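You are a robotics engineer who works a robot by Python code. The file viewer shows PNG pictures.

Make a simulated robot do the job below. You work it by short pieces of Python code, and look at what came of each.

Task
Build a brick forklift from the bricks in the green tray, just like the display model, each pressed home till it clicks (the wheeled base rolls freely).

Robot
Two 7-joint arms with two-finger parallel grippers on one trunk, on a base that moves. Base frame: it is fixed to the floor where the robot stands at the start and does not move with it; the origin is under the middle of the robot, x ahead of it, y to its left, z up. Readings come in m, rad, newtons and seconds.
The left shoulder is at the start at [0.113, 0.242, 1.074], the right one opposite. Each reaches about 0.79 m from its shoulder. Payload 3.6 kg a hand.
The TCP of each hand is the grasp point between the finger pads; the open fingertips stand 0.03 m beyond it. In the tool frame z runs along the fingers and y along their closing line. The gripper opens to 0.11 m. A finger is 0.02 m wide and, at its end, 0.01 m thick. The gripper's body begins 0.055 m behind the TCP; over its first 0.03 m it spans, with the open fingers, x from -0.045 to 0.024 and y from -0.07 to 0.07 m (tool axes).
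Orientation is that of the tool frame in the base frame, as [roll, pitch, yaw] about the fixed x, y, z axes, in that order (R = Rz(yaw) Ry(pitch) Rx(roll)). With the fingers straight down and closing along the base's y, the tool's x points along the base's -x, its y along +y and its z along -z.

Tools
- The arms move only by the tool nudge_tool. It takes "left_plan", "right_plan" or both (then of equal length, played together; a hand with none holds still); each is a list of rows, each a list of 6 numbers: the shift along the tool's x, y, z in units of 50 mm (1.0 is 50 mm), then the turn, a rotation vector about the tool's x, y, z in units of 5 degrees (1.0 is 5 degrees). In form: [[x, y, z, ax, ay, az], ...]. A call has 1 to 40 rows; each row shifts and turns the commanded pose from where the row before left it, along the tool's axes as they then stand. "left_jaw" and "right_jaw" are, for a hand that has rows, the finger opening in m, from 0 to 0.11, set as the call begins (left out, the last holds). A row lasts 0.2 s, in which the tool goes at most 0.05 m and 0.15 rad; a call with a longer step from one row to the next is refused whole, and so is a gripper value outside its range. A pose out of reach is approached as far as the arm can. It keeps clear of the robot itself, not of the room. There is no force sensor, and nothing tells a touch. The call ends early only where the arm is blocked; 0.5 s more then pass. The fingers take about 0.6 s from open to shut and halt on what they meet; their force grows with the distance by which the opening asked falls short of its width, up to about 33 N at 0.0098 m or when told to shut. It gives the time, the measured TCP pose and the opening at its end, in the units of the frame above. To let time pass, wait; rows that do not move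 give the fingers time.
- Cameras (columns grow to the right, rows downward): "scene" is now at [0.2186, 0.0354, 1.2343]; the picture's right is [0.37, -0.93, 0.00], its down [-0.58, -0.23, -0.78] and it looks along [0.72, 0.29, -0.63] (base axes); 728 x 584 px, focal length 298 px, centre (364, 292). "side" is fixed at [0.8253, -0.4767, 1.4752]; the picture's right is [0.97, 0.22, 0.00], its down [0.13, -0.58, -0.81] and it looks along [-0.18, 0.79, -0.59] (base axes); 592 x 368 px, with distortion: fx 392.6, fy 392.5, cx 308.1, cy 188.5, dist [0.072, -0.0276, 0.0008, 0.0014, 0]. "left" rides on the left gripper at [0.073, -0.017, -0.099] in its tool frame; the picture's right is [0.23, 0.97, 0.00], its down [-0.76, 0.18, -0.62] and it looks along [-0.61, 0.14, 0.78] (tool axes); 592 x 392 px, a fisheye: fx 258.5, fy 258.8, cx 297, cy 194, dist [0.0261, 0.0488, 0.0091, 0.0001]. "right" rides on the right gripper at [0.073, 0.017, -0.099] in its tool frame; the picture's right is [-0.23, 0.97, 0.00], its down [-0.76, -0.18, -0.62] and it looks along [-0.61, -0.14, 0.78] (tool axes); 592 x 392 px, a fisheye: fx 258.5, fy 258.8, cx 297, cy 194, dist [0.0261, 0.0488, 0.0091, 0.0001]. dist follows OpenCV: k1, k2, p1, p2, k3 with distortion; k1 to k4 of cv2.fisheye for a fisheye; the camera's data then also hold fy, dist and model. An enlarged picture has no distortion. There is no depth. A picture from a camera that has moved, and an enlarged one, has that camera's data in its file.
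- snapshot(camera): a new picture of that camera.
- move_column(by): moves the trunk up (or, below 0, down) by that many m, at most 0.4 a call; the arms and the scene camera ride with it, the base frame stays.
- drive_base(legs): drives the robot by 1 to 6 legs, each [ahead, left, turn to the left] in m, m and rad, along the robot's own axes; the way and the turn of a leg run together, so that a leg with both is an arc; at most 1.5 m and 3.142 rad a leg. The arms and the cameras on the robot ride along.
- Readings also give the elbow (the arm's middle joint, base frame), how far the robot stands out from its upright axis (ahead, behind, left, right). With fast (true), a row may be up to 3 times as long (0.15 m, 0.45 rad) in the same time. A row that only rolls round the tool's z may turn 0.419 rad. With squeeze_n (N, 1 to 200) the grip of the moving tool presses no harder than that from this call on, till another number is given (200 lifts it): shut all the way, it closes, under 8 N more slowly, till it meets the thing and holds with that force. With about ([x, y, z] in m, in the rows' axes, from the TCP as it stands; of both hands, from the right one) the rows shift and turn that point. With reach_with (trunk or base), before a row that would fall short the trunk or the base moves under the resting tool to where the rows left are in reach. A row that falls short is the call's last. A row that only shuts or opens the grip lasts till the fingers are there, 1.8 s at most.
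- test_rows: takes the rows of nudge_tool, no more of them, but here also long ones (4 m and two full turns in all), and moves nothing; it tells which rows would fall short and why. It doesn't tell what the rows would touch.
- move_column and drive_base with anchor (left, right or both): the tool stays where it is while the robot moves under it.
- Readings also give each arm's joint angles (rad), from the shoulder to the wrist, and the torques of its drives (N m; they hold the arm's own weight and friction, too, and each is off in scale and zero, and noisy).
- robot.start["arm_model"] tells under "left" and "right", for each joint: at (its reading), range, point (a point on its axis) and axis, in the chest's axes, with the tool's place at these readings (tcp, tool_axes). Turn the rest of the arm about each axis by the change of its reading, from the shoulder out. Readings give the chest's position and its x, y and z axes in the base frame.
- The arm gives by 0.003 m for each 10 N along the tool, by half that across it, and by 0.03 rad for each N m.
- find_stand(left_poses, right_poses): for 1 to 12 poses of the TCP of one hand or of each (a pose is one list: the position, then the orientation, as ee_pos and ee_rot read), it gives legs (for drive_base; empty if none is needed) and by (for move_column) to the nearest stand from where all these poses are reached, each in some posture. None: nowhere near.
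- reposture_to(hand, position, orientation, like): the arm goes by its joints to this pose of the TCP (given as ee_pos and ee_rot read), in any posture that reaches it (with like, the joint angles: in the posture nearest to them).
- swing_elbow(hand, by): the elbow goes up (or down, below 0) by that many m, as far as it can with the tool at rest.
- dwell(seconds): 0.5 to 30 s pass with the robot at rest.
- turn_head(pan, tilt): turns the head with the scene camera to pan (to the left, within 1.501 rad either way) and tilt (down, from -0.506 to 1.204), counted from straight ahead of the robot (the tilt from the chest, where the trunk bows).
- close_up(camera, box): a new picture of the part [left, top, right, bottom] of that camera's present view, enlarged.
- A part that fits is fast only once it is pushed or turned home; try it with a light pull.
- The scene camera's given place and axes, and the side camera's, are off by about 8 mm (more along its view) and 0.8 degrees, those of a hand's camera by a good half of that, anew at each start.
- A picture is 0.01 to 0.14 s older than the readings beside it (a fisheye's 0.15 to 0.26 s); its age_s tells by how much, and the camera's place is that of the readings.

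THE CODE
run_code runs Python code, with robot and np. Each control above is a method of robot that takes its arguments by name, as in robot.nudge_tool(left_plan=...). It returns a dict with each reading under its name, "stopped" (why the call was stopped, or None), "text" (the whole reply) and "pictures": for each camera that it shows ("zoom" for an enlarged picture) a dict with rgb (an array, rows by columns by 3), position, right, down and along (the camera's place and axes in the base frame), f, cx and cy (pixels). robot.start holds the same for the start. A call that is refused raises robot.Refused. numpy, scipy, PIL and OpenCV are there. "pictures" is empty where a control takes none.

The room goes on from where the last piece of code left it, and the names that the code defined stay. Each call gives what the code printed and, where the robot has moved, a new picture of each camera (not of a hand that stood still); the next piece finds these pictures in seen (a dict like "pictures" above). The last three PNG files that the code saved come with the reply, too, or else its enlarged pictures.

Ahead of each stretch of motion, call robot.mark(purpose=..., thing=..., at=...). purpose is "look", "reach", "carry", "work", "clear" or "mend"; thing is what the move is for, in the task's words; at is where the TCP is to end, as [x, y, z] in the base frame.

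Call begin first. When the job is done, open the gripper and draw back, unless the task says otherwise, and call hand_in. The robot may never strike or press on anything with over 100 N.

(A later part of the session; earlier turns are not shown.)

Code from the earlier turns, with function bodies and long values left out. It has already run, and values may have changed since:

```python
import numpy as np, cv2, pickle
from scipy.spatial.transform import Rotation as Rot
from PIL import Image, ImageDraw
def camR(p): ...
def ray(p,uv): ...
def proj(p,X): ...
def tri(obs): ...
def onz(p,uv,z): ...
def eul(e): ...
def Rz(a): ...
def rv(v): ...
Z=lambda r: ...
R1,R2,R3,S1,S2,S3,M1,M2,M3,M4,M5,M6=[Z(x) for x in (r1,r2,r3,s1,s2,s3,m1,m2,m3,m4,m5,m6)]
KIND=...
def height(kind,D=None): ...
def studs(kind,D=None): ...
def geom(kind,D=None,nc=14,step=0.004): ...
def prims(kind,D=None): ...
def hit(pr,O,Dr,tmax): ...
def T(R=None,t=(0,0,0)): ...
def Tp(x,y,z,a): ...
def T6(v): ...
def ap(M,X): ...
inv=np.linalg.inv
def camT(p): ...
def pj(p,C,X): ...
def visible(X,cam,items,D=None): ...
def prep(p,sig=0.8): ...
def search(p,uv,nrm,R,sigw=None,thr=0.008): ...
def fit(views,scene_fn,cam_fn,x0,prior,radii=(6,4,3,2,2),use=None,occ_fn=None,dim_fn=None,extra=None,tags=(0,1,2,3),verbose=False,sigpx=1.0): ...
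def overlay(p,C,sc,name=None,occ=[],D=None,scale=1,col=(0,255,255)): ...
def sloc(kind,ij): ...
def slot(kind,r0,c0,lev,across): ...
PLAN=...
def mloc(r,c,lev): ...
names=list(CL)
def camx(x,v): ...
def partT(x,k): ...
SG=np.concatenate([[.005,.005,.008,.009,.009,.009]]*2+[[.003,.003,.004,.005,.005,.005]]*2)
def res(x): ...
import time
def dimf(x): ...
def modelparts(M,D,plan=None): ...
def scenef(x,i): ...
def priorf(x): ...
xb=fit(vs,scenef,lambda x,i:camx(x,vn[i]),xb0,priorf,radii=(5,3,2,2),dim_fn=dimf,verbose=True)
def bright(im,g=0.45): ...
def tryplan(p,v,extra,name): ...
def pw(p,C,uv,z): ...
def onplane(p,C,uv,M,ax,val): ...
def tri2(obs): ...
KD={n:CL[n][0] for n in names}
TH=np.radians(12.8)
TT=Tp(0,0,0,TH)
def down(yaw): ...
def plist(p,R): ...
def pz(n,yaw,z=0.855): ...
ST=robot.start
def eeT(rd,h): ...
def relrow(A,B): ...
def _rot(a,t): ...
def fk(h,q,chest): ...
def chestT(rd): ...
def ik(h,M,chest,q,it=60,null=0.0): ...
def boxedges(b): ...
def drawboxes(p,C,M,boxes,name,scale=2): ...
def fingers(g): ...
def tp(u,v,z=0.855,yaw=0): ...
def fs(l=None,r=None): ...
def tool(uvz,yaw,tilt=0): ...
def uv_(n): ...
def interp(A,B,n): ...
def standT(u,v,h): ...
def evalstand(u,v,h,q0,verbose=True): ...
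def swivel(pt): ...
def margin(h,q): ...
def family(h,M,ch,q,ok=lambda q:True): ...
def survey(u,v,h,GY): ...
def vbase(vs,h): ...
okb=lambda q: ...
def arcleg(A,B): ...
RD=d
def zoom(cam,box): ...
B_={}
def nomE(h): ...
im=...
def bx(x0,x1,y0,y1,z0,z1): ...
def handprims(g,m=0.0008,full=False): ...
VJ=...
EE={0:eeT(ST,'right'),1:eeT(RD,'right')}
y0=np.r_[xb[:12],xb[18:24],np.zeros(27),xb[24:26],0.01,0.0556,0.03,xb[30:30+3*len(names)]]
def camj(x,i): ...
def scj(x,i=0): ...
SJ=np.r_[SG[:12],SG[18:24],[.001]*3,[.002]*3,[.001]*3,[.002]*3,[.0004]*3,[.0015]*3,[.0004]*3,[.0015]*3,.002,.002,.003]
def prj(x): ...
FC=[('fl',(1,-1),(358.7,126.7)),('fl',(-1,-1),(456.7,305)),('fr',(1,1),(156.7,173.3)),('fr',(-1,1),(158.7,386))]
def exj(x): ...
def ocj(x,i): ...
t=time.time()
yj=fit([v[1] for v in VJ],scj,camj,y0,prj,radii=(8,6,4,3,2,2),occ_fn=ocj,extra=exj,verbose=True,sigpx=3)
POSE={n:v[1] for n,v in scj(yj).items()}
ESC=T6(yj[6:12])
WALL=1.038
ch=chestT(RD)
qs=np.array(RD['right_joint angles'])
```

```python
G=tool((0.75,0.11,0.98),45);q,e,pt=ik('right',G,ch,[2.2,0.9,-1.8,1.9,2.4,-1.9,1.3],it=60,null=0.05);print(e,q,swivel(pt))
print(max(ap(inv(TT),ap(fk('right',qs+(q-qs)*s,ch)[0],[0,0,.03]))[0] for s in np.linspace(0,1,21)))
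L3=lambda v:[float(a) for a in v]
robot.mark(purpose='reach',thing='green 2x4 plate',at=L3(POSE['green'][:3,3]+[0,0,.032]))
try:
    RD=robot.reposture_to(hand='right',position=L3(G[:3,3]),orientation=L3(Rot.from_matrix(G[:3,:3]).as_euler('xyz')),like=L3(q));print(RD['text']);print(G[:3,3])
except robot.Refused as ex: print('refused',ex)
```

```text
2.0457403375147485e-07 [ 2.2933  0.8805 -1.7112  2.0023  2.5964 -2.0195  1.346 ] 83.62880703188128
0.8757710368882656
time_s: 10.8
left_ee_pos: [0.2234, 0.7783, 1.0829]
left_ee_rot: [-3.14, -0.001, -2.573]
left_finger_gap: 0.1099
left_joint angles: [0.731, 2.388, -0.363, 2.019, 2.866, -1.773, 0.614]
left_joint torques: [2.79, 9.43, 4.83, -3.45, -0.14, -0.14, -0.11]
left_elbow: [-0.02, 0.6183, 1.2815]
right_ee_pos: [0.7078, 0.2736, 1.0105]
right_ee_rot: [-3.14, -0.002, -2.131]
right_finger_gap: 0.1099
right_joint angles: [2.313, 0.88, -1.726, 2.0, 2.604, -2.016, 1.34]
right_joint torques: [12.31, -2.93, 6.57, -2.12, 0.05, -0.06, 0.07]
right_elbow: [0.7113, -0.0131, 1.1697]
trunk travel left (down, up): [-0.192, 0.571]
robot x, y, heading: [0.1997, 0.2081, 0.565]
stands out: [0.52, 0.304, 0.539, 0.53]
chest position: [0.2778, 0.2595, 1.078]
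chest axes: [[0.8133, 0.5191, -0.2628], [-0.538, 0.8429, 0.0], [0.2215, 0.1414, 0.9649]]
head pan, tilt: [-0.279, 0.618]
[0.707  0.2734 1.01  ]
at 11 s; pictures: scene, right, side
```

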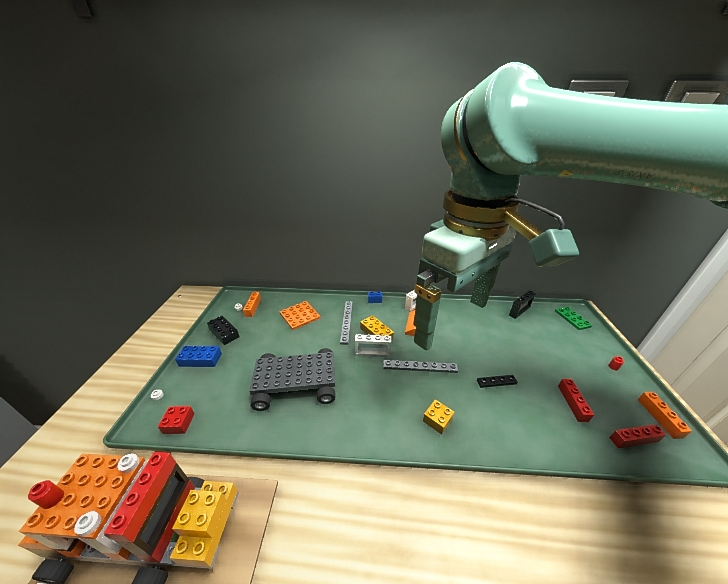

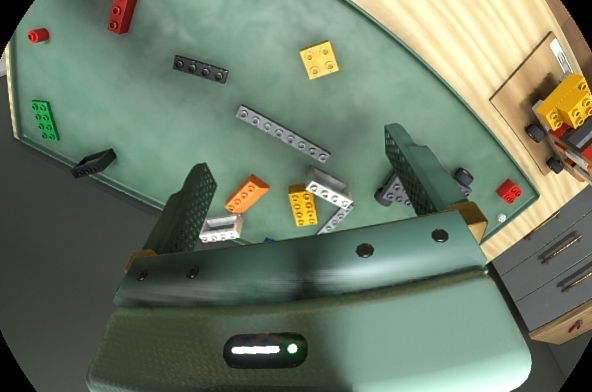

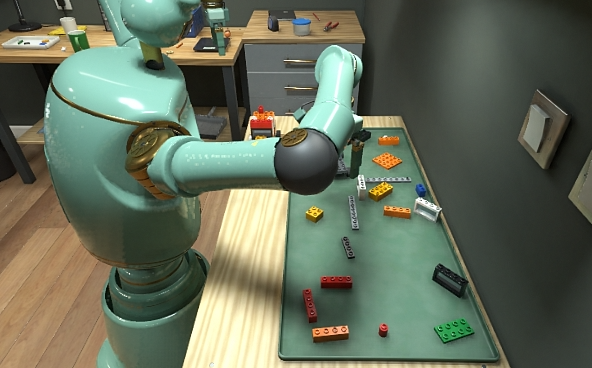

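```python
CMD={'right':G.copy(),'left':eeT(RD,'left')}
C_={}
C_['sf']=zoom('scene',[395,255,516,355]);C_['s1']=zoom('scene',[140,280,345,440]);C_['s2']=zoom('scene',[340,320,520,450]);C_['s3']=zoom('scene',[510,275,715,460])
C_['r1']=zoom('right',[220,30,360,170]);C_['r2']=zoom('right',[210,130,370,250]);C_['r3']=zoom('right',[10,0,170,190])
drawboxes(C_['sf'],camT(C_['sf'])@ESC,eeT(RD,'right'),[(-.01,.01,.0554,.065,-.04,.03),(-.01,.01,-.065,-.0554,-.04,.03)],'a.png',2)
Image.fromarray(cv2.resize(bright(C_['sf']['rgb'],.6),None,fx=2,fy=2,interpolation=cv2.INTER_CUBIC)).save('b.png')
```

```text
at 11 s; pictures: a.png, b.png
```

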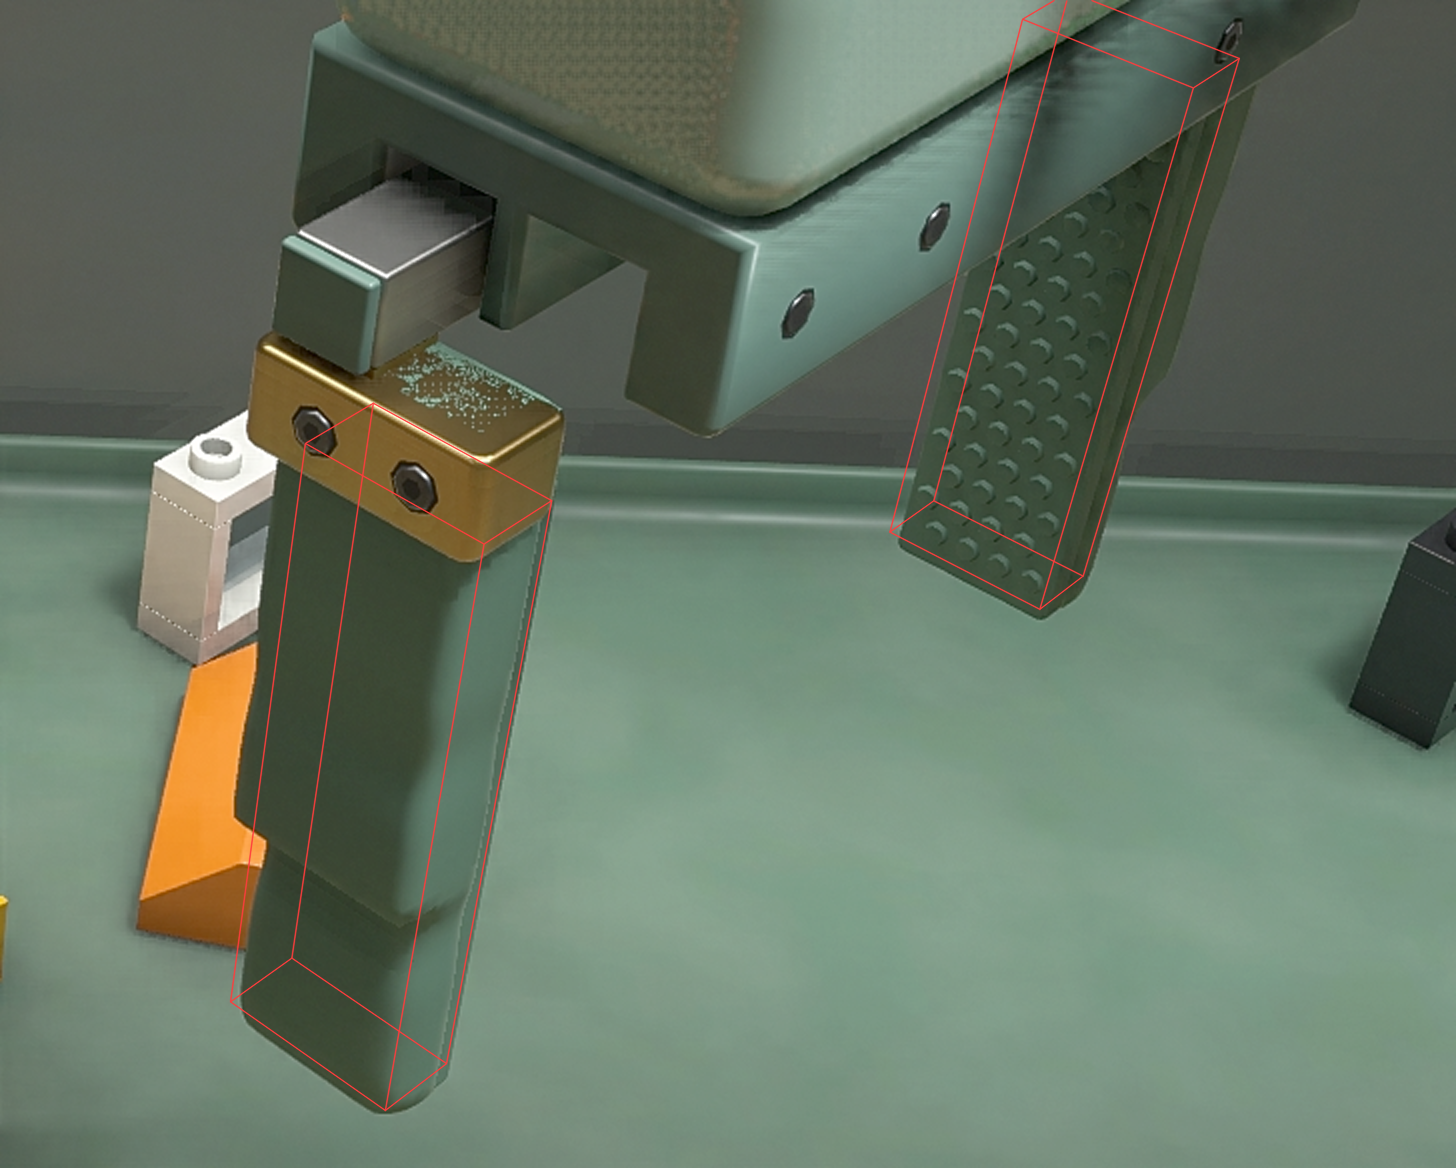

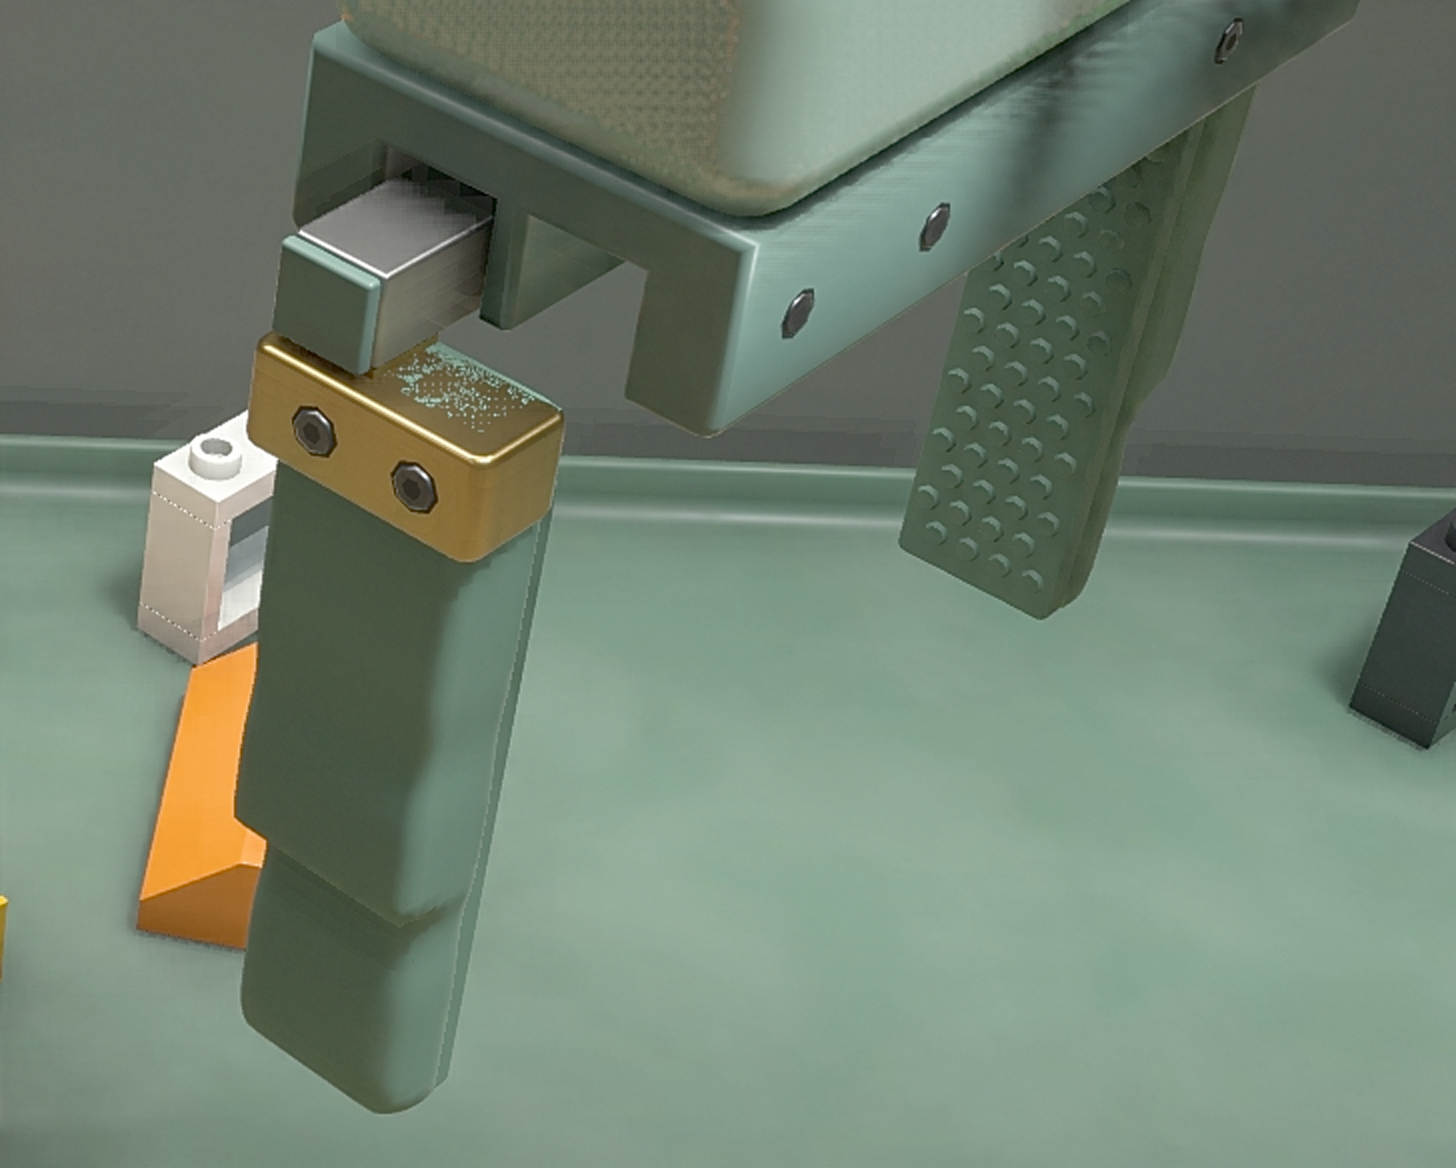

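```python
VJ=[v for v in VJ if v[0] not in('M5','M6')]+[(k+'c',C_[k],1 if k[0]=='s' else 2,2) for k in('s1','s2','s3','r1','r2','r3')]
EE[2]=eeT(RD,'right');ny=len(yj);y0=np.r_[yj,np.zeros(12)]
def camj(x,i,pc=None):
    nm,p,c,ep=pc or VJ[i];Sl=Tp(x[42],x[43],0,x[44]) if ep else np.eye(4)
    if c==0: return camT(p)@T6(x[:6])
    if c==1: return Sl@camT(p)@T6(x[6:12])@T6(x[18+6*ep:24+6*ep] if ep<2 else x[ny:ny+6])
    return toolj(x,ep)@nomE('right')@T6(x[12:18])
def toolj(x,ep): return (Tp(x[42],x[43],0,x[44]) if ep else np.eye(4))@EE[ep]@T6(x[30+6*ep:36+6*ep] if ep<2 else x[ny+6:ny+12])
def prj(x): return np.r_[x[:45]/SJ,(x[45:47]-y0[45:47])/.01,(x[47:50]-[.01,.0556,.03])/[.0003,.0007,.0002],(x[50:ny]-y0[50:ny])/.02,x[ny:]/np.r_[SJ[18:24],SJ[30:36]]]
def exj(x):
    E=nomE('right')@T6(x[12:18]);o=[(pj(B_[k],E,[s[0]*x[47],s[1]*x[48],x[49]])[0]-uv)/1.5 for k,s,uv in FC]
    C=camj(x,0,('sf',C_['sf'],1,2))
    for s,uv in(((1,-1),(1045,621)),((-1,-1),(898,547)),((1,1),(446,1078))):
        o.append((pj(C_['sf'],C,ap(toolj(x,2),[s[0]*x[47],s[1]*x[48],x[49]]))[0]-np.array(uv)/2)/1.0)
    return np.concatenate(o)
def ocj(x,i): return [(handprims(.11,.003,VJ[i][2]!=2),EE[VJ[i][3]])] if VJ[i][3]==2 or VJ[i][2]==2 else []
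yk=fit([v[1] for v in VJ],scj,camj,y0,prj,radii=(8,6,4,3,2,2),occ_fn=ocj,extra=exj,verbose=True,sigpx=3)
print(yk[:42].reshape(7,6),yk[ny:].reshape(2,6),yk[42:50],exj(yk));print(np.sqrt(np.diag(fit.cov))[12:18])
print(((yk-y0)[50:ny].reshape(-1,3)*[1000,1000,57.3]).round(2).tolist())
```

```text
8 33808 0.564747694733312
6 33668 0.44489620890136816
4 33705 0.3081522795530963
3 33641 0.26889546286808136
2 33108 0.2441480649647081
2 33087 0.24255678260303687
[[-0.0001 -0.      0.0105 -0.003  -0.0047 -0.0036]
 [ 0.0049  0.0068 -0.0031  0.0001  0.0017 -0.0039]
 [ 0.0011 -0.0001 -0.008  -0.0092  0.     -0.0039]
 [ 0.0004 -0.0001 -0.0002  0.0005  0.0005  0.0003]
 [ 0.0001  0.0003 -0.0003 -0.     -0.0004 -0.0002]
 [-0.     -0.     -0.     -0.      0.      0.    ]
 [-0.0001  0.0003 -0.0005  0.0004 -0.0014 -0.0009]] [[-0.0002  0.      0.0004 -0.0004  0.0001 -0.0002]
 [ 0.0002 -0.0002  0.0005 -0.0008  0.0008  0.0012]] [-0.      0.0009 -0.0006  0.8238  0.032   0.0098  0.0558  0.03  ] [ 0.138  -1.0264 -0.0467  1.2779  0.2184  0.703  -0.3764 -1.1538 -0.2606  0.1892  0.0026 -0.8692  0.064   0.1976]
[0.0002 0.0002 0.0004 0.0012 0.0013 0.0009]
[[-0.43, 0.27, 0.09], [-0.71, 0.15, 0.09], [-0.75, 0.23, 0.09], [-0.8, 0.36, 0.11], [-0.85, 0.33, 0.0], [-0.67, -0.01, 0.0], [-0.61, 0.45, 0.1], [-0.57, 0.03, 0.11], [-0.45, 0.53, 0.08], [-0.31, 0.49, 0.17], [-0.33, 0.55, 0.09], [-0.38, 0.67, 0.02], [-0.21, 0.76, 0.07], [-0.23, 0.63, 0.13], [-0.16, 0.46, 0.11], [0.08, 0.51, 0.09], [-0.03, 0.36, 0.14], [0.15, 0.85, 0.12], [0.33, 0.85, 0.12], [0.39, 0.67, 0.0], [0.28, 0.52, 0.11], [0.4, 0.46, 0.08], [0.48, 0.53, 0.12]]
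at 11 s; pictures: none, as the robot has not moved
```

```python
Sl=Tp(yk[42],yk[43],0,yk[44])
POSE={n:inv(Sl)@v[1] for n,v in scj(yk).items()};FLOOR=yk[45];E_={'right':nomE('right')@T6(yk[12:18])};ESC=T6(yk[6:12]);ESD=T6(yk[:6])
VEH=POSE.pop('base');BUILT={};HELD=None   # HELD=(name,T in tool)
lib3=r'''
L3=lambda v:[float(a) for a in v]
def orth(M):
    M=M.copy();U,_,Vt=np.linalg.svd(M[:3,:3]);M[:3,:3]=U@Vt;return M
def v6(M): return np.r_[M[:3,3],Rot.from_matrix(M[:3,:3]).as_rotvec()]
def mmdeg(M): v=v6(M);return np.r_[v[:3]*1000,np.degrees(v[3:])].round(2)
def up(M,dz): return T(None,(0,0,dz))@M
TIP=T(None,(0,0,.03))
def slotT(n): return slot(*PLAN[n])
def vehparts():
    o={'base':('base',np.eye(4))};o.update({n:(KD[n],M) for n,M in BUILT.items()});return o
def wheelprims(): return [bx(sx*.049-.0145,sx*.049+.0145,*sorted([sy*.033,sy*.0475]),-.032,-.003) for sx in(-1,1) for sy in(-1,1)]
def dense(segs):
    """segs: list of control polygons (Bezier) of fingertip positions"""
    from scipy.special import comb
    out=[]
    for P in segs:
        P=np.array(P,float);n=len(P)-1;s=np.linspace(0,1,200)[:,None]
        out.append(sum(comb(n,i)*s**i*(1-s)**(n-i)*P[i] for i in range(n+1)))
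    return np.vstack(out)
def timed(Ps,Rs,vmax=0.9,a0=0.3,a1=0.2):
    Ms=[T(R,p)@inv(TIP) for p,R in zip(Ps,Rs)];X=np.array([M[:3,3] for M in Ms]);Q=Rot.from_matrix(np.array(Rs))
    ds=np.maximum(np.linalg.norm(np.diff(X,axis=0),axis=1)/0.05,(Q[:-1].inv()*Q[1:]).magnitude()/0.15)+1e-9
    s=np.r_[0,np.cumsum(ds)];L=s[-1];sm=(s[1:]+s[:-1])/2
    v=np.minimum(vmax,np.minimum(np.sqrt(2*a0*sm),np.sqrt(2*a1*(L-sm))));t=np.r_[0,np.cumsum(ds/v)]
    n=max(1,int(np.ceil(t[-1])));idx=np.interp(np.arange(1,n+1)/n*t[-1],t,np.arange(len(t)));out=[]
    for f in idx:
        i=min(int(f),len(Ms)-2);a=f-i
        out.append(T(rv(a*Rot.from_matrix(Rs[i+1]@Rs[i].T).as_rotvec())@Rs[i],X[i]+a*(X[i+1]-X[i])))
    return out
def arc(A,B,rise=0.02,zc=None,drop=0.0,via=None,turn=(0.08,0.92),**kw):
    """straight up by rise, a bow over the height zc (fingertips), straight down by drop"""
    a=(A@TIP)[:3,3];b=(B@TIP)[:3,3];ez=np.array([0,0,1.]);a1=a+rise*ez;b1=b+drop*ez
    zc=max(zc or 0,a1[2]+.005,b1[2]+.01);za=np.r_[a[:2],zc];zb=np.r_[b[:2],zc]
    m=(za+zb)/2 if via is None else np.r_[np.array(via)[:2],zc];dd=(zb-za)/2*0.6
    mid=dense([[a1,za,m-dd,m],[m,m+dd,zb,b1]])
    hl=np.r_[0,np.cumsum(np.linalg.norm(np.diff(mid[:,:2],axis=0),axis=1)+0.3*np.abs(np.diff(mid[:,2])))];u=np.clip((hl/hl[-1]-turn[0])/(turn[1]-turn[0]),0,1);u=0.5*u+0.5*u*u*(3-2*u)
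    d=Rot.from_matrix(B[:3,:3]@A[:3,:3].T).as_rotvec()
    Ps=np.vstack([dense([[a,a1]])[::8],mid,dense([[b1,b]])[7::8]]);us=np.r_[np.zeros(25),u,np.ones(25)]
    return timed(Ps,[rv(d*k)@A[:3,:3] for k in us],**kw)
def line(A,B,ctrl=None,**kw):
    a=(A@TIP)[:3,3];b=(B@TIP)[:3,3];Ps=dense([[a]+(ctrl or [])+[b]]);d=Rot.from_matrix(B[:3,:3]@A[:3,:3].T).as_rotvec()
    return timed(Ps,[rv(d*k)@A[:3,:3] for k in np.linspace(0,1,len(Ps))],**kw)
def rows(h,Ms):
    o=[];A=CMD[h]
    for M in Ms: o.append(relrow(A,M));A=M
    return o
def handpts(g,h='right'):
    o=[];s_=1 if h=='right' else -1
    def box(x0,x1,y0,y1,z0,z1,n=(3,3,4)): o.extend([[x,y,z] for x in np.linspace(x0,x1,n[0]) for y in np.linspace(y0,y1,n[1]) for z in np.linspace(z0,z1,n[2])])
    for s in(-1,1): box(-.01,.01,s*g/2,s*(g/2+.01),.008,.03,(5,3,5));box(-.011,.011,s*g/2,s*(g/2+.015),-.055,.008,(3,2,7))
    w=max(.053,g/2+.016);box(-.022,.022,-w,w,-.11,-.055,(3,9,3));box(-.045,-.02,-.025,.025,-.105,-.058);box(.06,.1,s_*.0,s_*.036,-.125,-.088)
    for z,r_ in((-.13,.04),(-.19,.052),(-.225,.04)): o.extend([[r_*np.cos(t),r_*np.sin(t),z] for t in np.arange(12)*np.pi/6])
    return np.array(o)
def partpts(kind):
    p=geom(kind,step=.008)[0];return p[p[:,2]<=height(kind)+1e-6]
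def sdbox(X,lo,hi):
    d=np.maximum(np.array(lo)-X,X-np.array(hi));return np.linalg.norm(np.maximum(d,0),axis=1)+np.minimum(d.max(1),0)
def obstacles(skip=()):
    ob=[]
    for n,(k,M) in [(n,(KD[n],M)) for n,M in POSE.items()]+[('v_'+n,(k,VEH@M)) for n,(k,M) in vehparts().items()]:
        if n in skip: continue
        a,b=KIND[k][0]*.008-.00025,KIND[k][1]*.008-.00025;H=height(k)
        ob.append((n,M,[-a,-b,-.03 if k=='base' else 0],[a,b,H]));ob.append((n+'.s',M,[-a+.003,-b+.003,H],[a-.003,b-.003,H+.0042]))
    for sx in(-1,1): ob.append(('wheel',VEH,[sx*.049-.0145,-.047,-.032],[sx*.049+.0145,.047,-.003]))
    ob+=[('wall',TT,[WALL,-2,0],[2,2,2]),('switch',TT,[WALL-.018,-.32,1.145],[2,-.07,1.24]),('floor',TT,[.48,-.3,0],[1.1,.7,FLOOR]),('model',TT,[.5,.35,.8],[.605,.545,.95]),('rim',TT,[WALL-.026,-.3,.8],[1.1,.6,FLOOR+.009])]
    return ob
def clearance(Ms,g,h='right',held=None,skip=(),lim=0.012,start=None):
    P=handpts(g,h)
    if held is not None: P=np.vstack([P,ap(held[1],partpts(KD[held[0]]))])
    seq=[];A=start if start is not None else Ms[0]
    for M in Ms: seq+=interp(A,M,3);A=M
    X=np.array([ap(M,P) for M in seq]);out={}
    for n,M,lo,hi in obstacles(skip):
        d=sdbox(ap(inv(M),X.reshape(-1,3)),lo,hi).reshape(len(seq),-1).min(1)
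        if d.min()<lim and (n not in out or d.min()*1000<out[n][0]): out[n]=(round(d.min()*1000,1),int(d.argmin())//3)
    return out
def test(h,Ms): return robot.test_rows(**{h+'_plan':rows(h,Ms)})['text']
LOG=[]
def go(h,Ms,jaw=None,quiet=False,**kw):
    global RD
    assert len(Ms)<=40,len(Ms)
    a={h+'_plan':rows(h,Ms)}
    if jaw is not None: a[h+'_jaw']=float(jaw)
    RD=robot.nudge_tool(**a,**kw);CMD[h]=orth(Ms[-1]);M=eeT(RD,h);LOG.append((h,CMD[h].copy(),M,RD[h+'_joint angles'],RD[h+'_joint torques']))
    err=np.r_[(M[:3,3]-CMD[h][:3,3])*1000,np.degrees(Rot.from_matrix(M[:3,:3]@CMD[h][:3,:3].T).as_rotvec())].round(2)
    if not quiet: print(f"{len(Ms)} rows t={RD['time_s']} stop={RD['stopped']} err={err} gap={RD[h+'_finger_gap']} q={np.round(RD[h+'_joint angles'],2)} elbow={ap(inv(TT),RD[h+'_elbow']).round(2)} tau={RD[h+'_joint torques']}")
    if RD['stopped'] or 'short' in RD['text']:
        print(RD['text']);raise RuntimeError('stopped')
    return RD
def fish(C,X):
    Y=(np.atleast_2d(X)-C[:3,3])@C[:3,:3];r_=np.hypot(Y[:,0],Y[:,1])+1e-12;th=np.arctan2(r_,Y[:,2]);k=[0.0261,0.0488,0.0091,0.0001]
    td=th*(1+k[0]*th**2+k[1]*th**4+k[2]*th**6+k[3]*th**8);return np.c_[297+258.5*td*Y[:,0]/r_,194+258.8*td*Y[:,1]/r_]
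def handcam(h='right'): return eeT(RD,h)@E_[h]
def look(cam,X,pad=6):
    """enlarged picture round the points X, with my estimate of its camera pose"""
    if cam in('left','right'): C=handcam(cam);uv=fish(C,X);W,H,mn=592,392,(99,99)
    else:
        p=Z(robot.close_up(camera=cam,box=[0,0,200,160])) if False else robot.snapshot(camera=cam)['pictures'][cam]
        C=camT(p)@(ESC if cam=='scene' else ESD);uv=pj(p,C,X);H,W=p['rgb'].shape[:2];mn=(W/6,H/6)
    lo=np.maximum(uv.min(0)-pad,0);hi=np.minimum(uv.max(0)+pad,[W,H]);c=(lo+hi)/2;s=np.maximum((hi-lo)/2,np.array(mn)/2)
    s=np.minimum(s,[W/2,H/2]);c=np.clip(c,s,np.array([W,H])-s)
    p=zoom(cam,np.r_[c-s,c+s]);p['C']=C;p['cam']=cam;return p
def allpts(parts,M): return np.vstack([ap(M@Mi,geom(k,nc=4,step=.016)[0]) for k,Mi in parts.values()])
def coarse(p,C,parts,M,items,R=26):
    """image shift that best lays the model's edges on the picture"""
    G=prep(p);gx=[cv2.Sobel(cv2.GaussianBlur(g,(0,0),1.2),cv2.CV_32F,1,0) for g in G];gy=[cv2.Sobel(cv2.GaussianBlur(g,(0,0),1.2),cv2.CV_32F,0,1) for g in G]
    Jxx=sum(a*a for a in gx);Jyy=sum(a*a for a in gy);Jxy=sum(a*b for a,b in zip(gx,gy));nr=Jxx+Jyy+0.004;c2=(Jxx-Jyy)/nr;s2=2*Jxy/nr
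    U=[];N=[];h,w=c2.shape
    for k,Mi in parts.values():
        pts,tg,tag=geom(k);X=ap(M@Mi,pts);ok=visible(X,C[:3,3],items)&((X-C[:3,3])@C[:3,2]>.03);uv=pj(p,C,X);t2=pj(p,C,X+1e-4*tg@(M@Mi)[:3,:3].T)-uv
        ok&=(uv[:,0]>0)&(uv[:,0]<w)&(uv[:,1]>0)&(uv[:,1]<h);U.append(uv[ok]);N.append(np.arctan2(t2[ok,1],t2[ok,0])+np.pi/2)
    U=np.round(np.vstack(U)).astype(int);N=np.concatenate(N)
    if len(U)<15: return np.zeros(2),0
    c2=np.pad(c2,R+2);s2=np.pad(s2,R+2);S=np.zeros((2*R+1,2*R+1))
    for (u,v),a in zip(U,N): S+=np.cos(2*a)*c2[v+2:v+2*R+3,u+2:u+2*R+3]+np.sin(2*a)*s2[v+2:v+2*R+3,u+2:u+2*R+3]
    j,i=np.unravel_index(S.argmax(),S.shape);return np.array([i-R,j-R],float),S.max()/len(U)
def measure(views,groups,occ,radii=(6,4,3,2,2),Rc=26,name='m',show=True,sigpx=2.0):
    """groups: {g:(parts,pose,sigma6 in its own axes)}; views[0]'s camera is held, the others float"""
    gs=list(groups);M0={g:groups[g][1].copy() for g in gs};x=np.zeros(6*len(gs)+6*(len(views)-1));ng=6*len(gs)
    def pose(x,k): return M0[gs[k]]@T6(x[6*k:6*k+6])
    def scene(x,i=0): return {g+':'+n:(kd,pose(x,k)@Mi) for k,g in enumerate(gs) for n,(kd,Mi) in groups[g][0].items()}
    def cam(x,i):
        if i==0 or views[i]['cam']==views[0]['cam']: return views[i]['C']
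        j=[v['cam'] for v in views].index(views[i]['cam']);return views[i]['C']@T6(x[ng+6*j-6:ng+6*j])
    sco=[]
    if Rc:
        for k,g in enumerate(gs):
            p=views[0];C=p['C'];M=pose(x,k);sh,s=coarse(p,C,groups[g][0],M,list(scene(x).values())+occ,Rc);sco.append((g,sh.tolist(),round(s,2)))
            c=allpts(groups[g][0],M).mean(0);J=np.array([(pj(p,C,c+1e-4*M[:3,a])-pj(p,C,c))[0]/1e-4 for a in range(3)]).T
            Sg=np.diag(np.array(groups[g][2][:3])**2);x[6*k:6*k+3]=Sg@J.T@np.linalg.solve(J@Sg@J.T+np.eye(2),sh)
        for i in range(1,len(views)):
            if views[i]['cam']==views[0]['cam'] or [v['cam'] for v in views].index(views[i]['cam'])!=i: continue
            p=views[i];sc=scene(x);sh,s=coarse(p,p['C'],sc,np.eye(4),list(sc.values())+occ,16);sco.append((p['cam'],sh.tolist(),round(s,2)))
            x[ng+6*i-6+3]=sh[1]/p['f']*.8;x[ng+6*i-6+4]=-sh[0]/p['f']*.8
    sg=np.concatenate([groups[g][2] for g in gs]+[[.002]*3+[.004]*3]*(len(views)-1))
    x=fit(views,scene,cam,x,lambda x:x/sg,radii=radii,occ_fn=lambda x,i:occ,sigpx=sigpx)
    sd=np.sqrt(np.diag(fit.cov));out={g:orth(pose(x,k)) for k,g in enumerate(gs)}
    print('fit',sco,'med',round(fit.med,2),{g:(mmdeg(T6(x[6*k:6*k+6])).tolist(),'sd',(sd[6*k:6*k+6]*([1000]*3+[57.3]*3)).round(2).tolist()) for k,g in enumerate(gs)})
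    if show:
        ims=[]
        for i,p in enumerate(views):
            q_=dict(p);q_['rgb']=bright(p['rgb'],.7);im=overlay(q_,cam(x,i),scene(x),occ=occ);ims.append(np.pad(im,((0,592-im.shape[0]),(0,0),(0,0))))
        Image.fromarray(np.hstack(ims)).save(name+'.png')
    return out
def occs(h='right',skip=(),veh=True):
    o=[(handprims(RD[k+'_finger_gap'],.001,True),eeT(RD,k)) for k in('left','right')]
    o[0 if h=='left' else 1]=(handprims(RD[h+'_finger_gap'],.001,True)[:-1],eeT(RD,h))
    o+=[(KD[n],M) for n,M in POSE.items() if n not in skip]+[(wheelprims(),VEH)]
    if veh: o+=[(k,VEH@M) for k,M in vehparts().values()]
    return o
def level(M): return Tp(*M[:3,3],np.arctan2(M[1,0]-M[0,1],M[0,0]+M[1,1]))
def seepart(n,scene=True):
    parts={n:(KD[n],np.eye(4))};X=allpts(parts,POSE[n]);vs=[look('right',X,12)]
    rnd=KIND[KD[n]][3]=='round'
    M=measure(vs,{'p':(parts,POSE[n],[.003,.003,.001,.003,.003,1e-5 if rnd else .02])},occs(skip=(n,)))['p'];return M
def toCMD(G,h='right'): return CMD[h]@inv(eeT(RD,h))@G
def grip(yaw,tilt,tip):
    """tool pose in the part's frame: yaw of the hand, lean to the camera's side, fingertip centre"""
    R=down(np.radians(yaw))@rv([0,-np.radians(tilt),0]);return T(R,np.array(tip,float))@inv(TIP)
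def yawT(M): return np.degrees(np.arctan2(-M[1,0],-M[0,0])-TH)
'''
open('lib3.py','w').write(lib3);exec(lib3)
print('veh',ap(inv(TT),VEH[:3,3]),np.degrees(np.arctan2(VEH[1,0],VEH[0,0])-TH))
n='green';Gp=grip(0,0,[0,0,.0066]);G=POSE[n]@Gp;print(yawT(G))
Hv=up(G,.022);Ms=arc(CMD['right'],Hv,rise=0,zc=0,turn=(0,.9))
Ms=line(CMD['right'],Hv,ctrl=[(Hv@TIP)[:3,3]+[0,0,.08]])
print(len(Ms),clearance(Ms,.11,lim=.03),clearance(Ms,.042,lim=.03),test('right',Ms+[G]))
```

```text
veh [0.7609 0.3364 0.8558] -79.18030643646296
19.580805364705725
13 {'wall': (np.float64(25.1), 12), 'switch': (np.float64(27.8), 10), 'floor': (np.float64(28.6), 12), 'rim': (np.float64(27.3), 12)} {'green': (np.float64(22.8), 12), 'green.s': (np.float64(19.8), 12), 'wall': (np.float64(25.1), 12), 'switch': (np.float64(27.8), 10), 'floor': (np.float64(28.6), 12)} every row is in reach
at 11 s; pictures: scene, side
```

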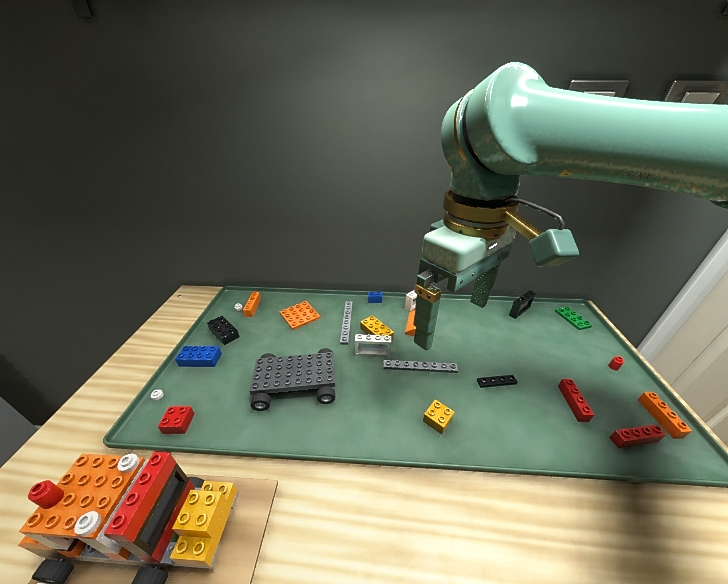

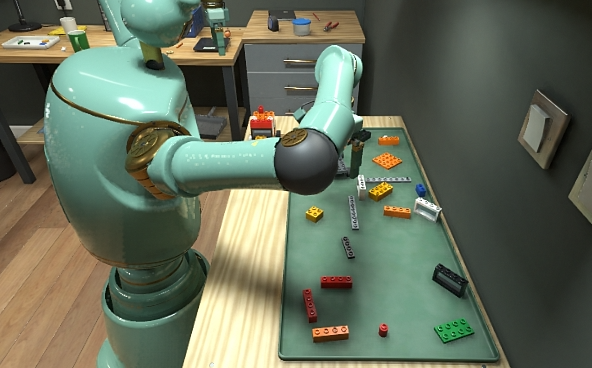

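```python
robot.mark(purpose='reach',thing='green 2x4 plate',at=L3(G[:3,3]))
go('right',Ms,jaw=.030)
M=seepart('green');print(mmdeg(inv(POSE['green'])@M),(M[2,3]-FLOOR)*1000)
```

```text
13 rows t=14.4 stop=None err=[ 0.71 -0.46  1.78 -0.19 -0.19 -0.03] gap=0.0304 q=[ 1.88  1.11 -1.67  0.94  2.21 -1.86  0.42] elbow=[ 0.67 -0.22  1.08] tau=[13.0, -0.56, 5.75, -0.34, 0.03, -0.12, 0.1]
fit [('p', [2.0, -12.0], np.float64(0.73))] med 0.49 {'p': ([-1.83, 0.73, 0.88, -0.0, 0.05, -0.08], 'sd', [0.11, 0.05, 0.22, 0.16, 0.15, 0.1])}
[-1.83  0.73  0.88 -0.    0.05 -0.08] 0.8797655052773523
at 14 s; pictures: scene, right, side, m.png
```

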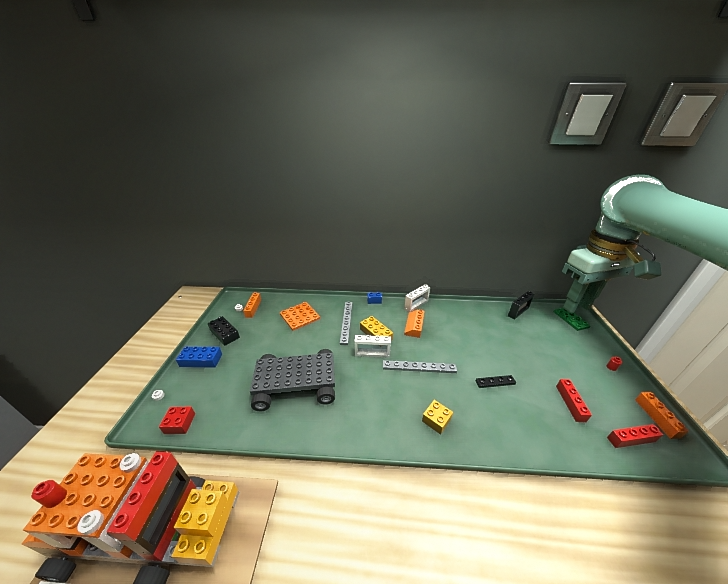

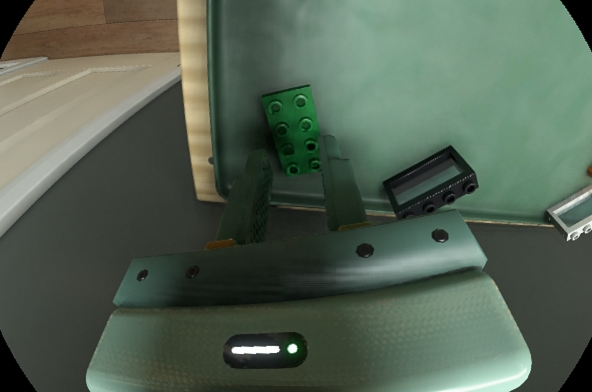

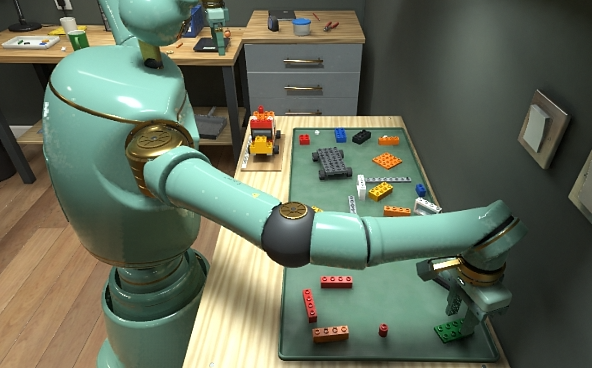

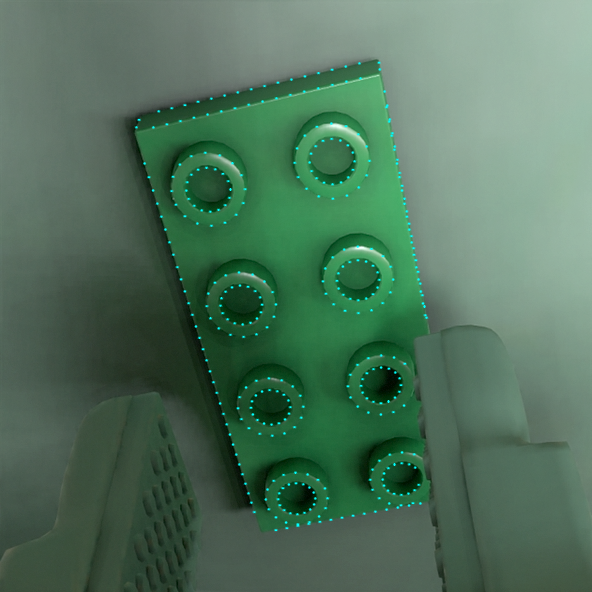

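```python
POSE['green']=level(M);G=toCMD(POSE['green']@Gp)
go('right',line(CMD['right'],G,ctrl=[(G@TIP)[:3,3]+[0,0,.012]]))
M=seepart('green');print(mmdeg(inv(M)@eeT(RD,'right')@inv(Gp)))
go('right',[CMD['right']],jaw=0)
```

```text
3 rows t=15.5 stop=None err=[ 1.03 -0.73  0.26  0.07 -0.22  0.07] gap=0.0306 q=[ 1.83  1.12 -1.66  0.95  2.19 -1.8   0.4 ] elbow=[ 0.67 -0.23  1.07] tau=[12.43, 0.68, 5.41, -0.25, 0.01, -0.17, 0.13]
fit [('p', [-3.0, -1.0], np.float64(0.74))] med 0.55 {'p': ([1.07, -0.65, -1.91, -0.0, 0.1, 0.03], 'sd', [0.13, 0.05, 0.21, 0.16, 0.14, 0.1])}
[-0.86  0.49  0.4   0.21 -0.28  0.07]
1 rows t=16.1 stop=None err=[ 1.33 -0.53  0.66 -0.11 -0.14 -0.1 ] gap=0.0247 q=[ 1.83  1.11 -1.66  0.94  2.19 -1.8   0.4 ] elbow=[ 0.67 -0.22  1.07] tau=[11.78, 0.38, 4.83, -0.21, 0.06, -0.3, 0.14]
at 16 s; pictures: scene, right, side, m.png
```

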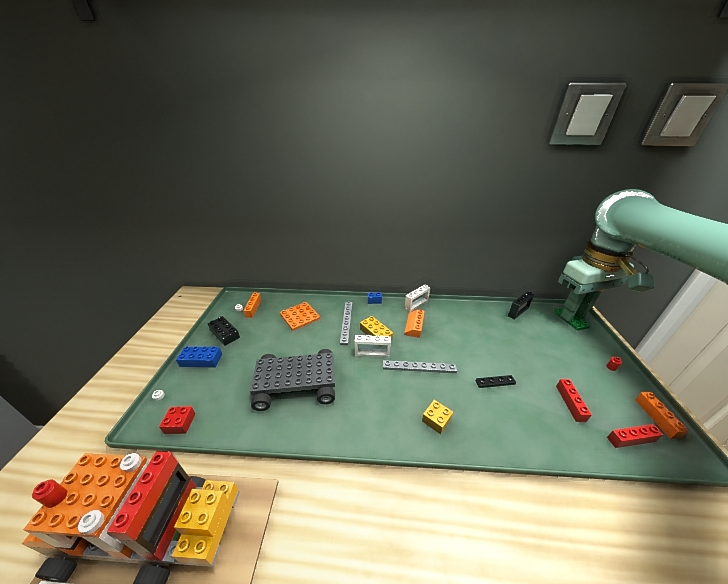

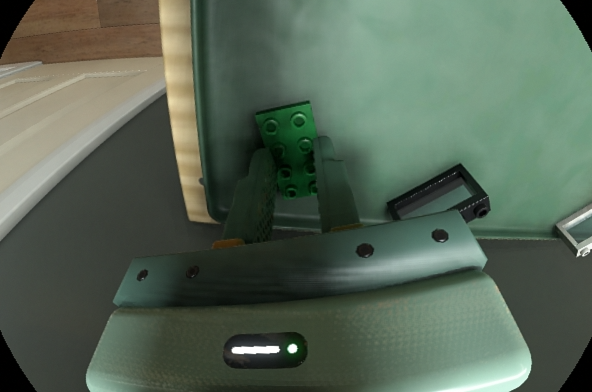

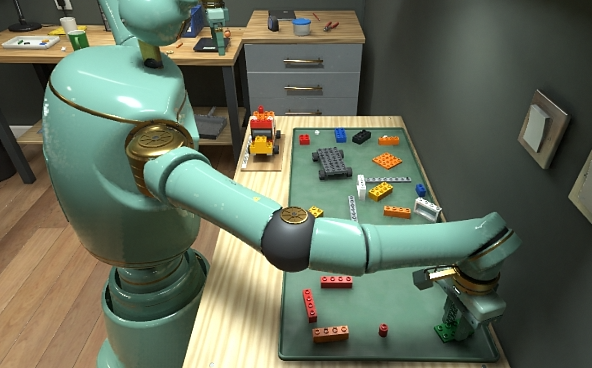

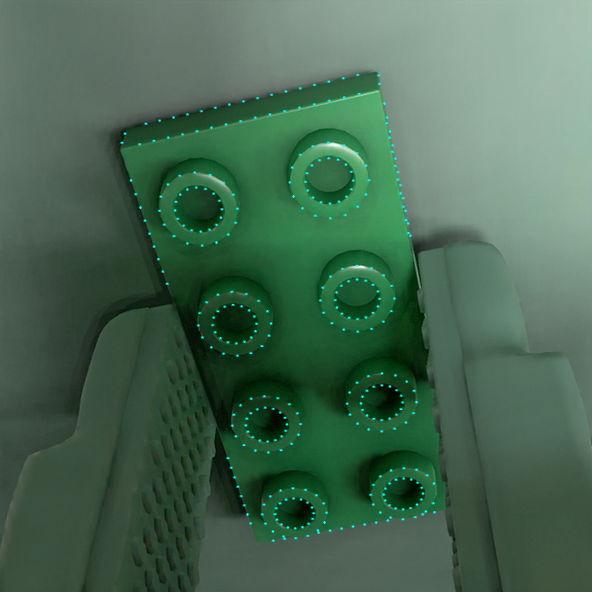

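```python
lib4=r'''
def seeheld(n,guess):
    parts={n:(KD[n],np.eye(4))};Tm=eeT(RD,'right');rnd=KIND[KD[n]][3]=='round'
    M=measure([look('right',allpts(parts,Tm@guess),10)],{'h':(parts,Tm@guess,[.002,.002,.001,.01,.01,1e-5 if rnd else .02])},occs(skip=(n,)),show=False)['h']
    return inv(Tm)@M
def took(n,Gp):
    global HELD
    POSE.pop(n);HELD=(n,seeheld(n,inv(Gp)));print('in hand off',mmdeg(Gp@HELD[1]))
def target(n=None,yaw=None,dx=0,dy=0):
    """slot (in the vehicle's frame) in the symmetric turn that suits the hand"""
    n=n or HELD[0];k=KD[n];S=T(None,(dx,dy,0))@slotT(n);want=100.8 if yaw is None else yaw
    if KIND[k][3]=='round': return S@Tp(0,0,0,np.radians(want-yawT(VEH@S@inv(HELD[1]))))
    al=[0] if k=='slope' else [0,90,180,270] if KIND[k][0]==KIND[k][1] else [0,180]
    return min((S@Tp(0,0,0,np.radians(a)) for a in al),key=lambda S_:abs((yawT(VEH@S_@inv(HELD[1]))-want+180)%360-180))
def seeboth(S,scene=True,Rc=20,show=True,guess=None):
    """measures the vehicle and the held part; gives the part's offset from its slot in the vehicle's axes"""
    global VEH,HELD
    n=HELD[0];hp={n:(KD[n],np.eye(4))};Tm=eeT(RD,'right');H0=Tm@HELD[1] if guess is None else guess;vp=vehparts();rnd=KIND[KD[n]][3]=='round'
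    X=np.vstack([allpts(vp,VEH),allpts(hp,H0)]);vs=[look('right',X,4)]
    if scene: vs.append(look('scene',X,4))
    o=measure(vs,{'v':(vp,VEH,[.003,.003,.0015,.006,.006,.015]),'h':(hp,H0,[.0007,.0007,.0005,.01,.01,1e-5 if rnd else .01])},occs(skip=(n,),veh=False),Rc=Rc,show=show)
    VEH=o['v'];HELD=(n,inv(Tm)@o['h']);return offs(inv(VEH)@o['h'],S)
def offs(Pv,S):
    e=np.r_[(Pv[:3,3]-S[:3,3])*1000,np.degrees(Rot.from_matrix(Pv[:3,:3]@S[:3,:3].T).as_rotvec())].round(2);print('offset from slot',e);return e
def aim(S,dz): return toCMD(VEH@up(S,dz)@inv(HELD[1]))
'''
open('lib4.py','w').write(lib4);exec(lib4)
took('green',Gp)
S=target();Hv=VEH@up(S,.010)@inv(HELD[1]);print(yawT(Hv))
Ms=arc(CMD['right'],Hv,rise=.012,zc=.905,drop=.008,via=ap(TT,[.84,.05,0]))
print(len(Ms),clearance(Ms,.025,held=HELD,lim=.02),test('right',Ms))
```

```text
fit [('h', [2.0, 3.0], np.float64(0.81))] med 0.74 {'h': ([0.67, 0.14, -0.19, 0.38, 0.15, -0.2], 'sd', [0.18, 0.08, 0.27, 0.35, 0.23, 0.12])}
in hand off [ 0.67  0.14 -0.19  0.38  0.15 -0.2 ]
101.01869029120797
18 {'v_base': (np.float64(10.0), 17), 'v_base.s': (np.float64(5.8), 17), 'wheel': (np.float64(13.0), 17), 'floor': (np.float64(7.2), 0), 'rim': (np.float64(17.2), 0)} every row is in reach
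at 16 s; pictures: scene, side, 101_zoom.png
```

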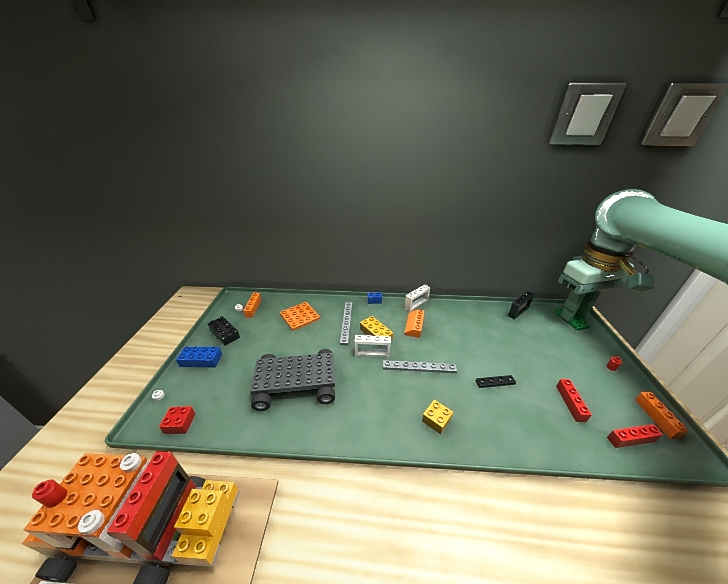

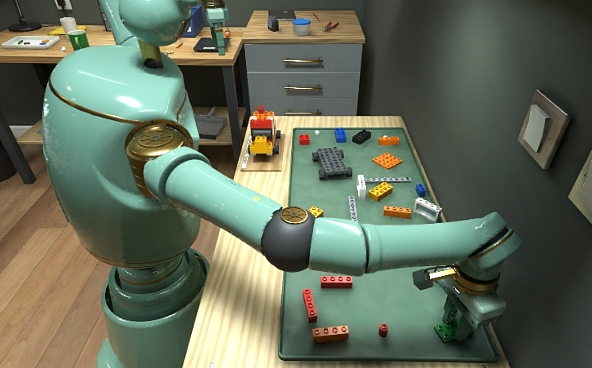

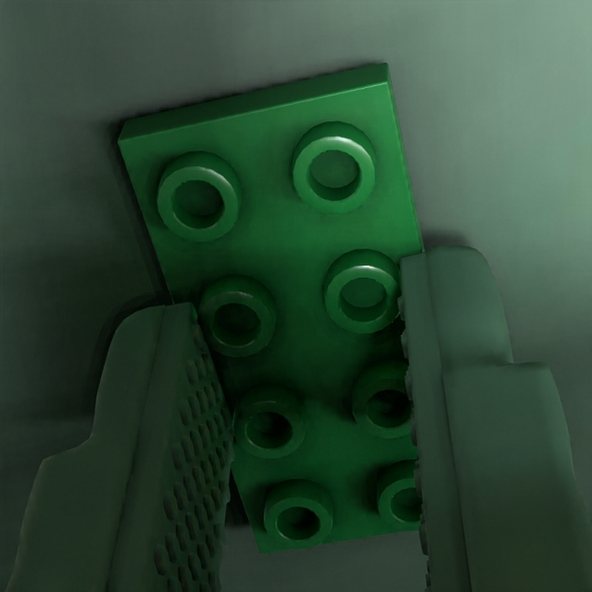

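```python
robot.mark(purpose='carry',thing='green 2x4 plate',at=L3((VEH@S@inv(HELD[1]))[:3,3]))
go('right',Ms)
e=seeboth(S);print(mmdeg(Gp@HELD[1]),v6(VEH))
```

```text
18 rows t=20.1 stop=None err=[-0.81 -0.81  0.52 -0.04 -0.01  0.  ] gap=0.0247 q=[ 1.9   0.3  -1.59  1.53  2.24 -1.91  0.43] elbow=[0.74 0.01 1.09] tau=[16.03, 0.46, 7.13, 0.01, -0.01, -0.07, 0.11]
fit [('v', [2.0, -10.0], np.float64(0.72)), ('h', [-1.0, -1.0], np.float64(0.86)), ('scene', [-8.0, -4.0], np.float64(0.75))] med 0.47 {'v': ([1.17, -0.38, -1.33, -0.2, -0.23, -0.14], 'sd', [0.09, 0.06, 0.15, 0.16, 0.12, 0.07]), 'h': ([0.04, -0.07, -0.13, -0.04, -0.03, -0.01], 'sd', [0.12, 0.08, 0.18, 0.37, 0.22, 0.14])}
offset from slot [-0.71 -0.58 11.6   0.23  0.22  0.14]
[ 0.71  0.08 -0.32  0.34  0.12 -0.21] [ 0.6676  0.4954  0.8545 -0.0054 -0.0015 -1.1611]
at 20 s; pictures: scene, right, side, m.png
```

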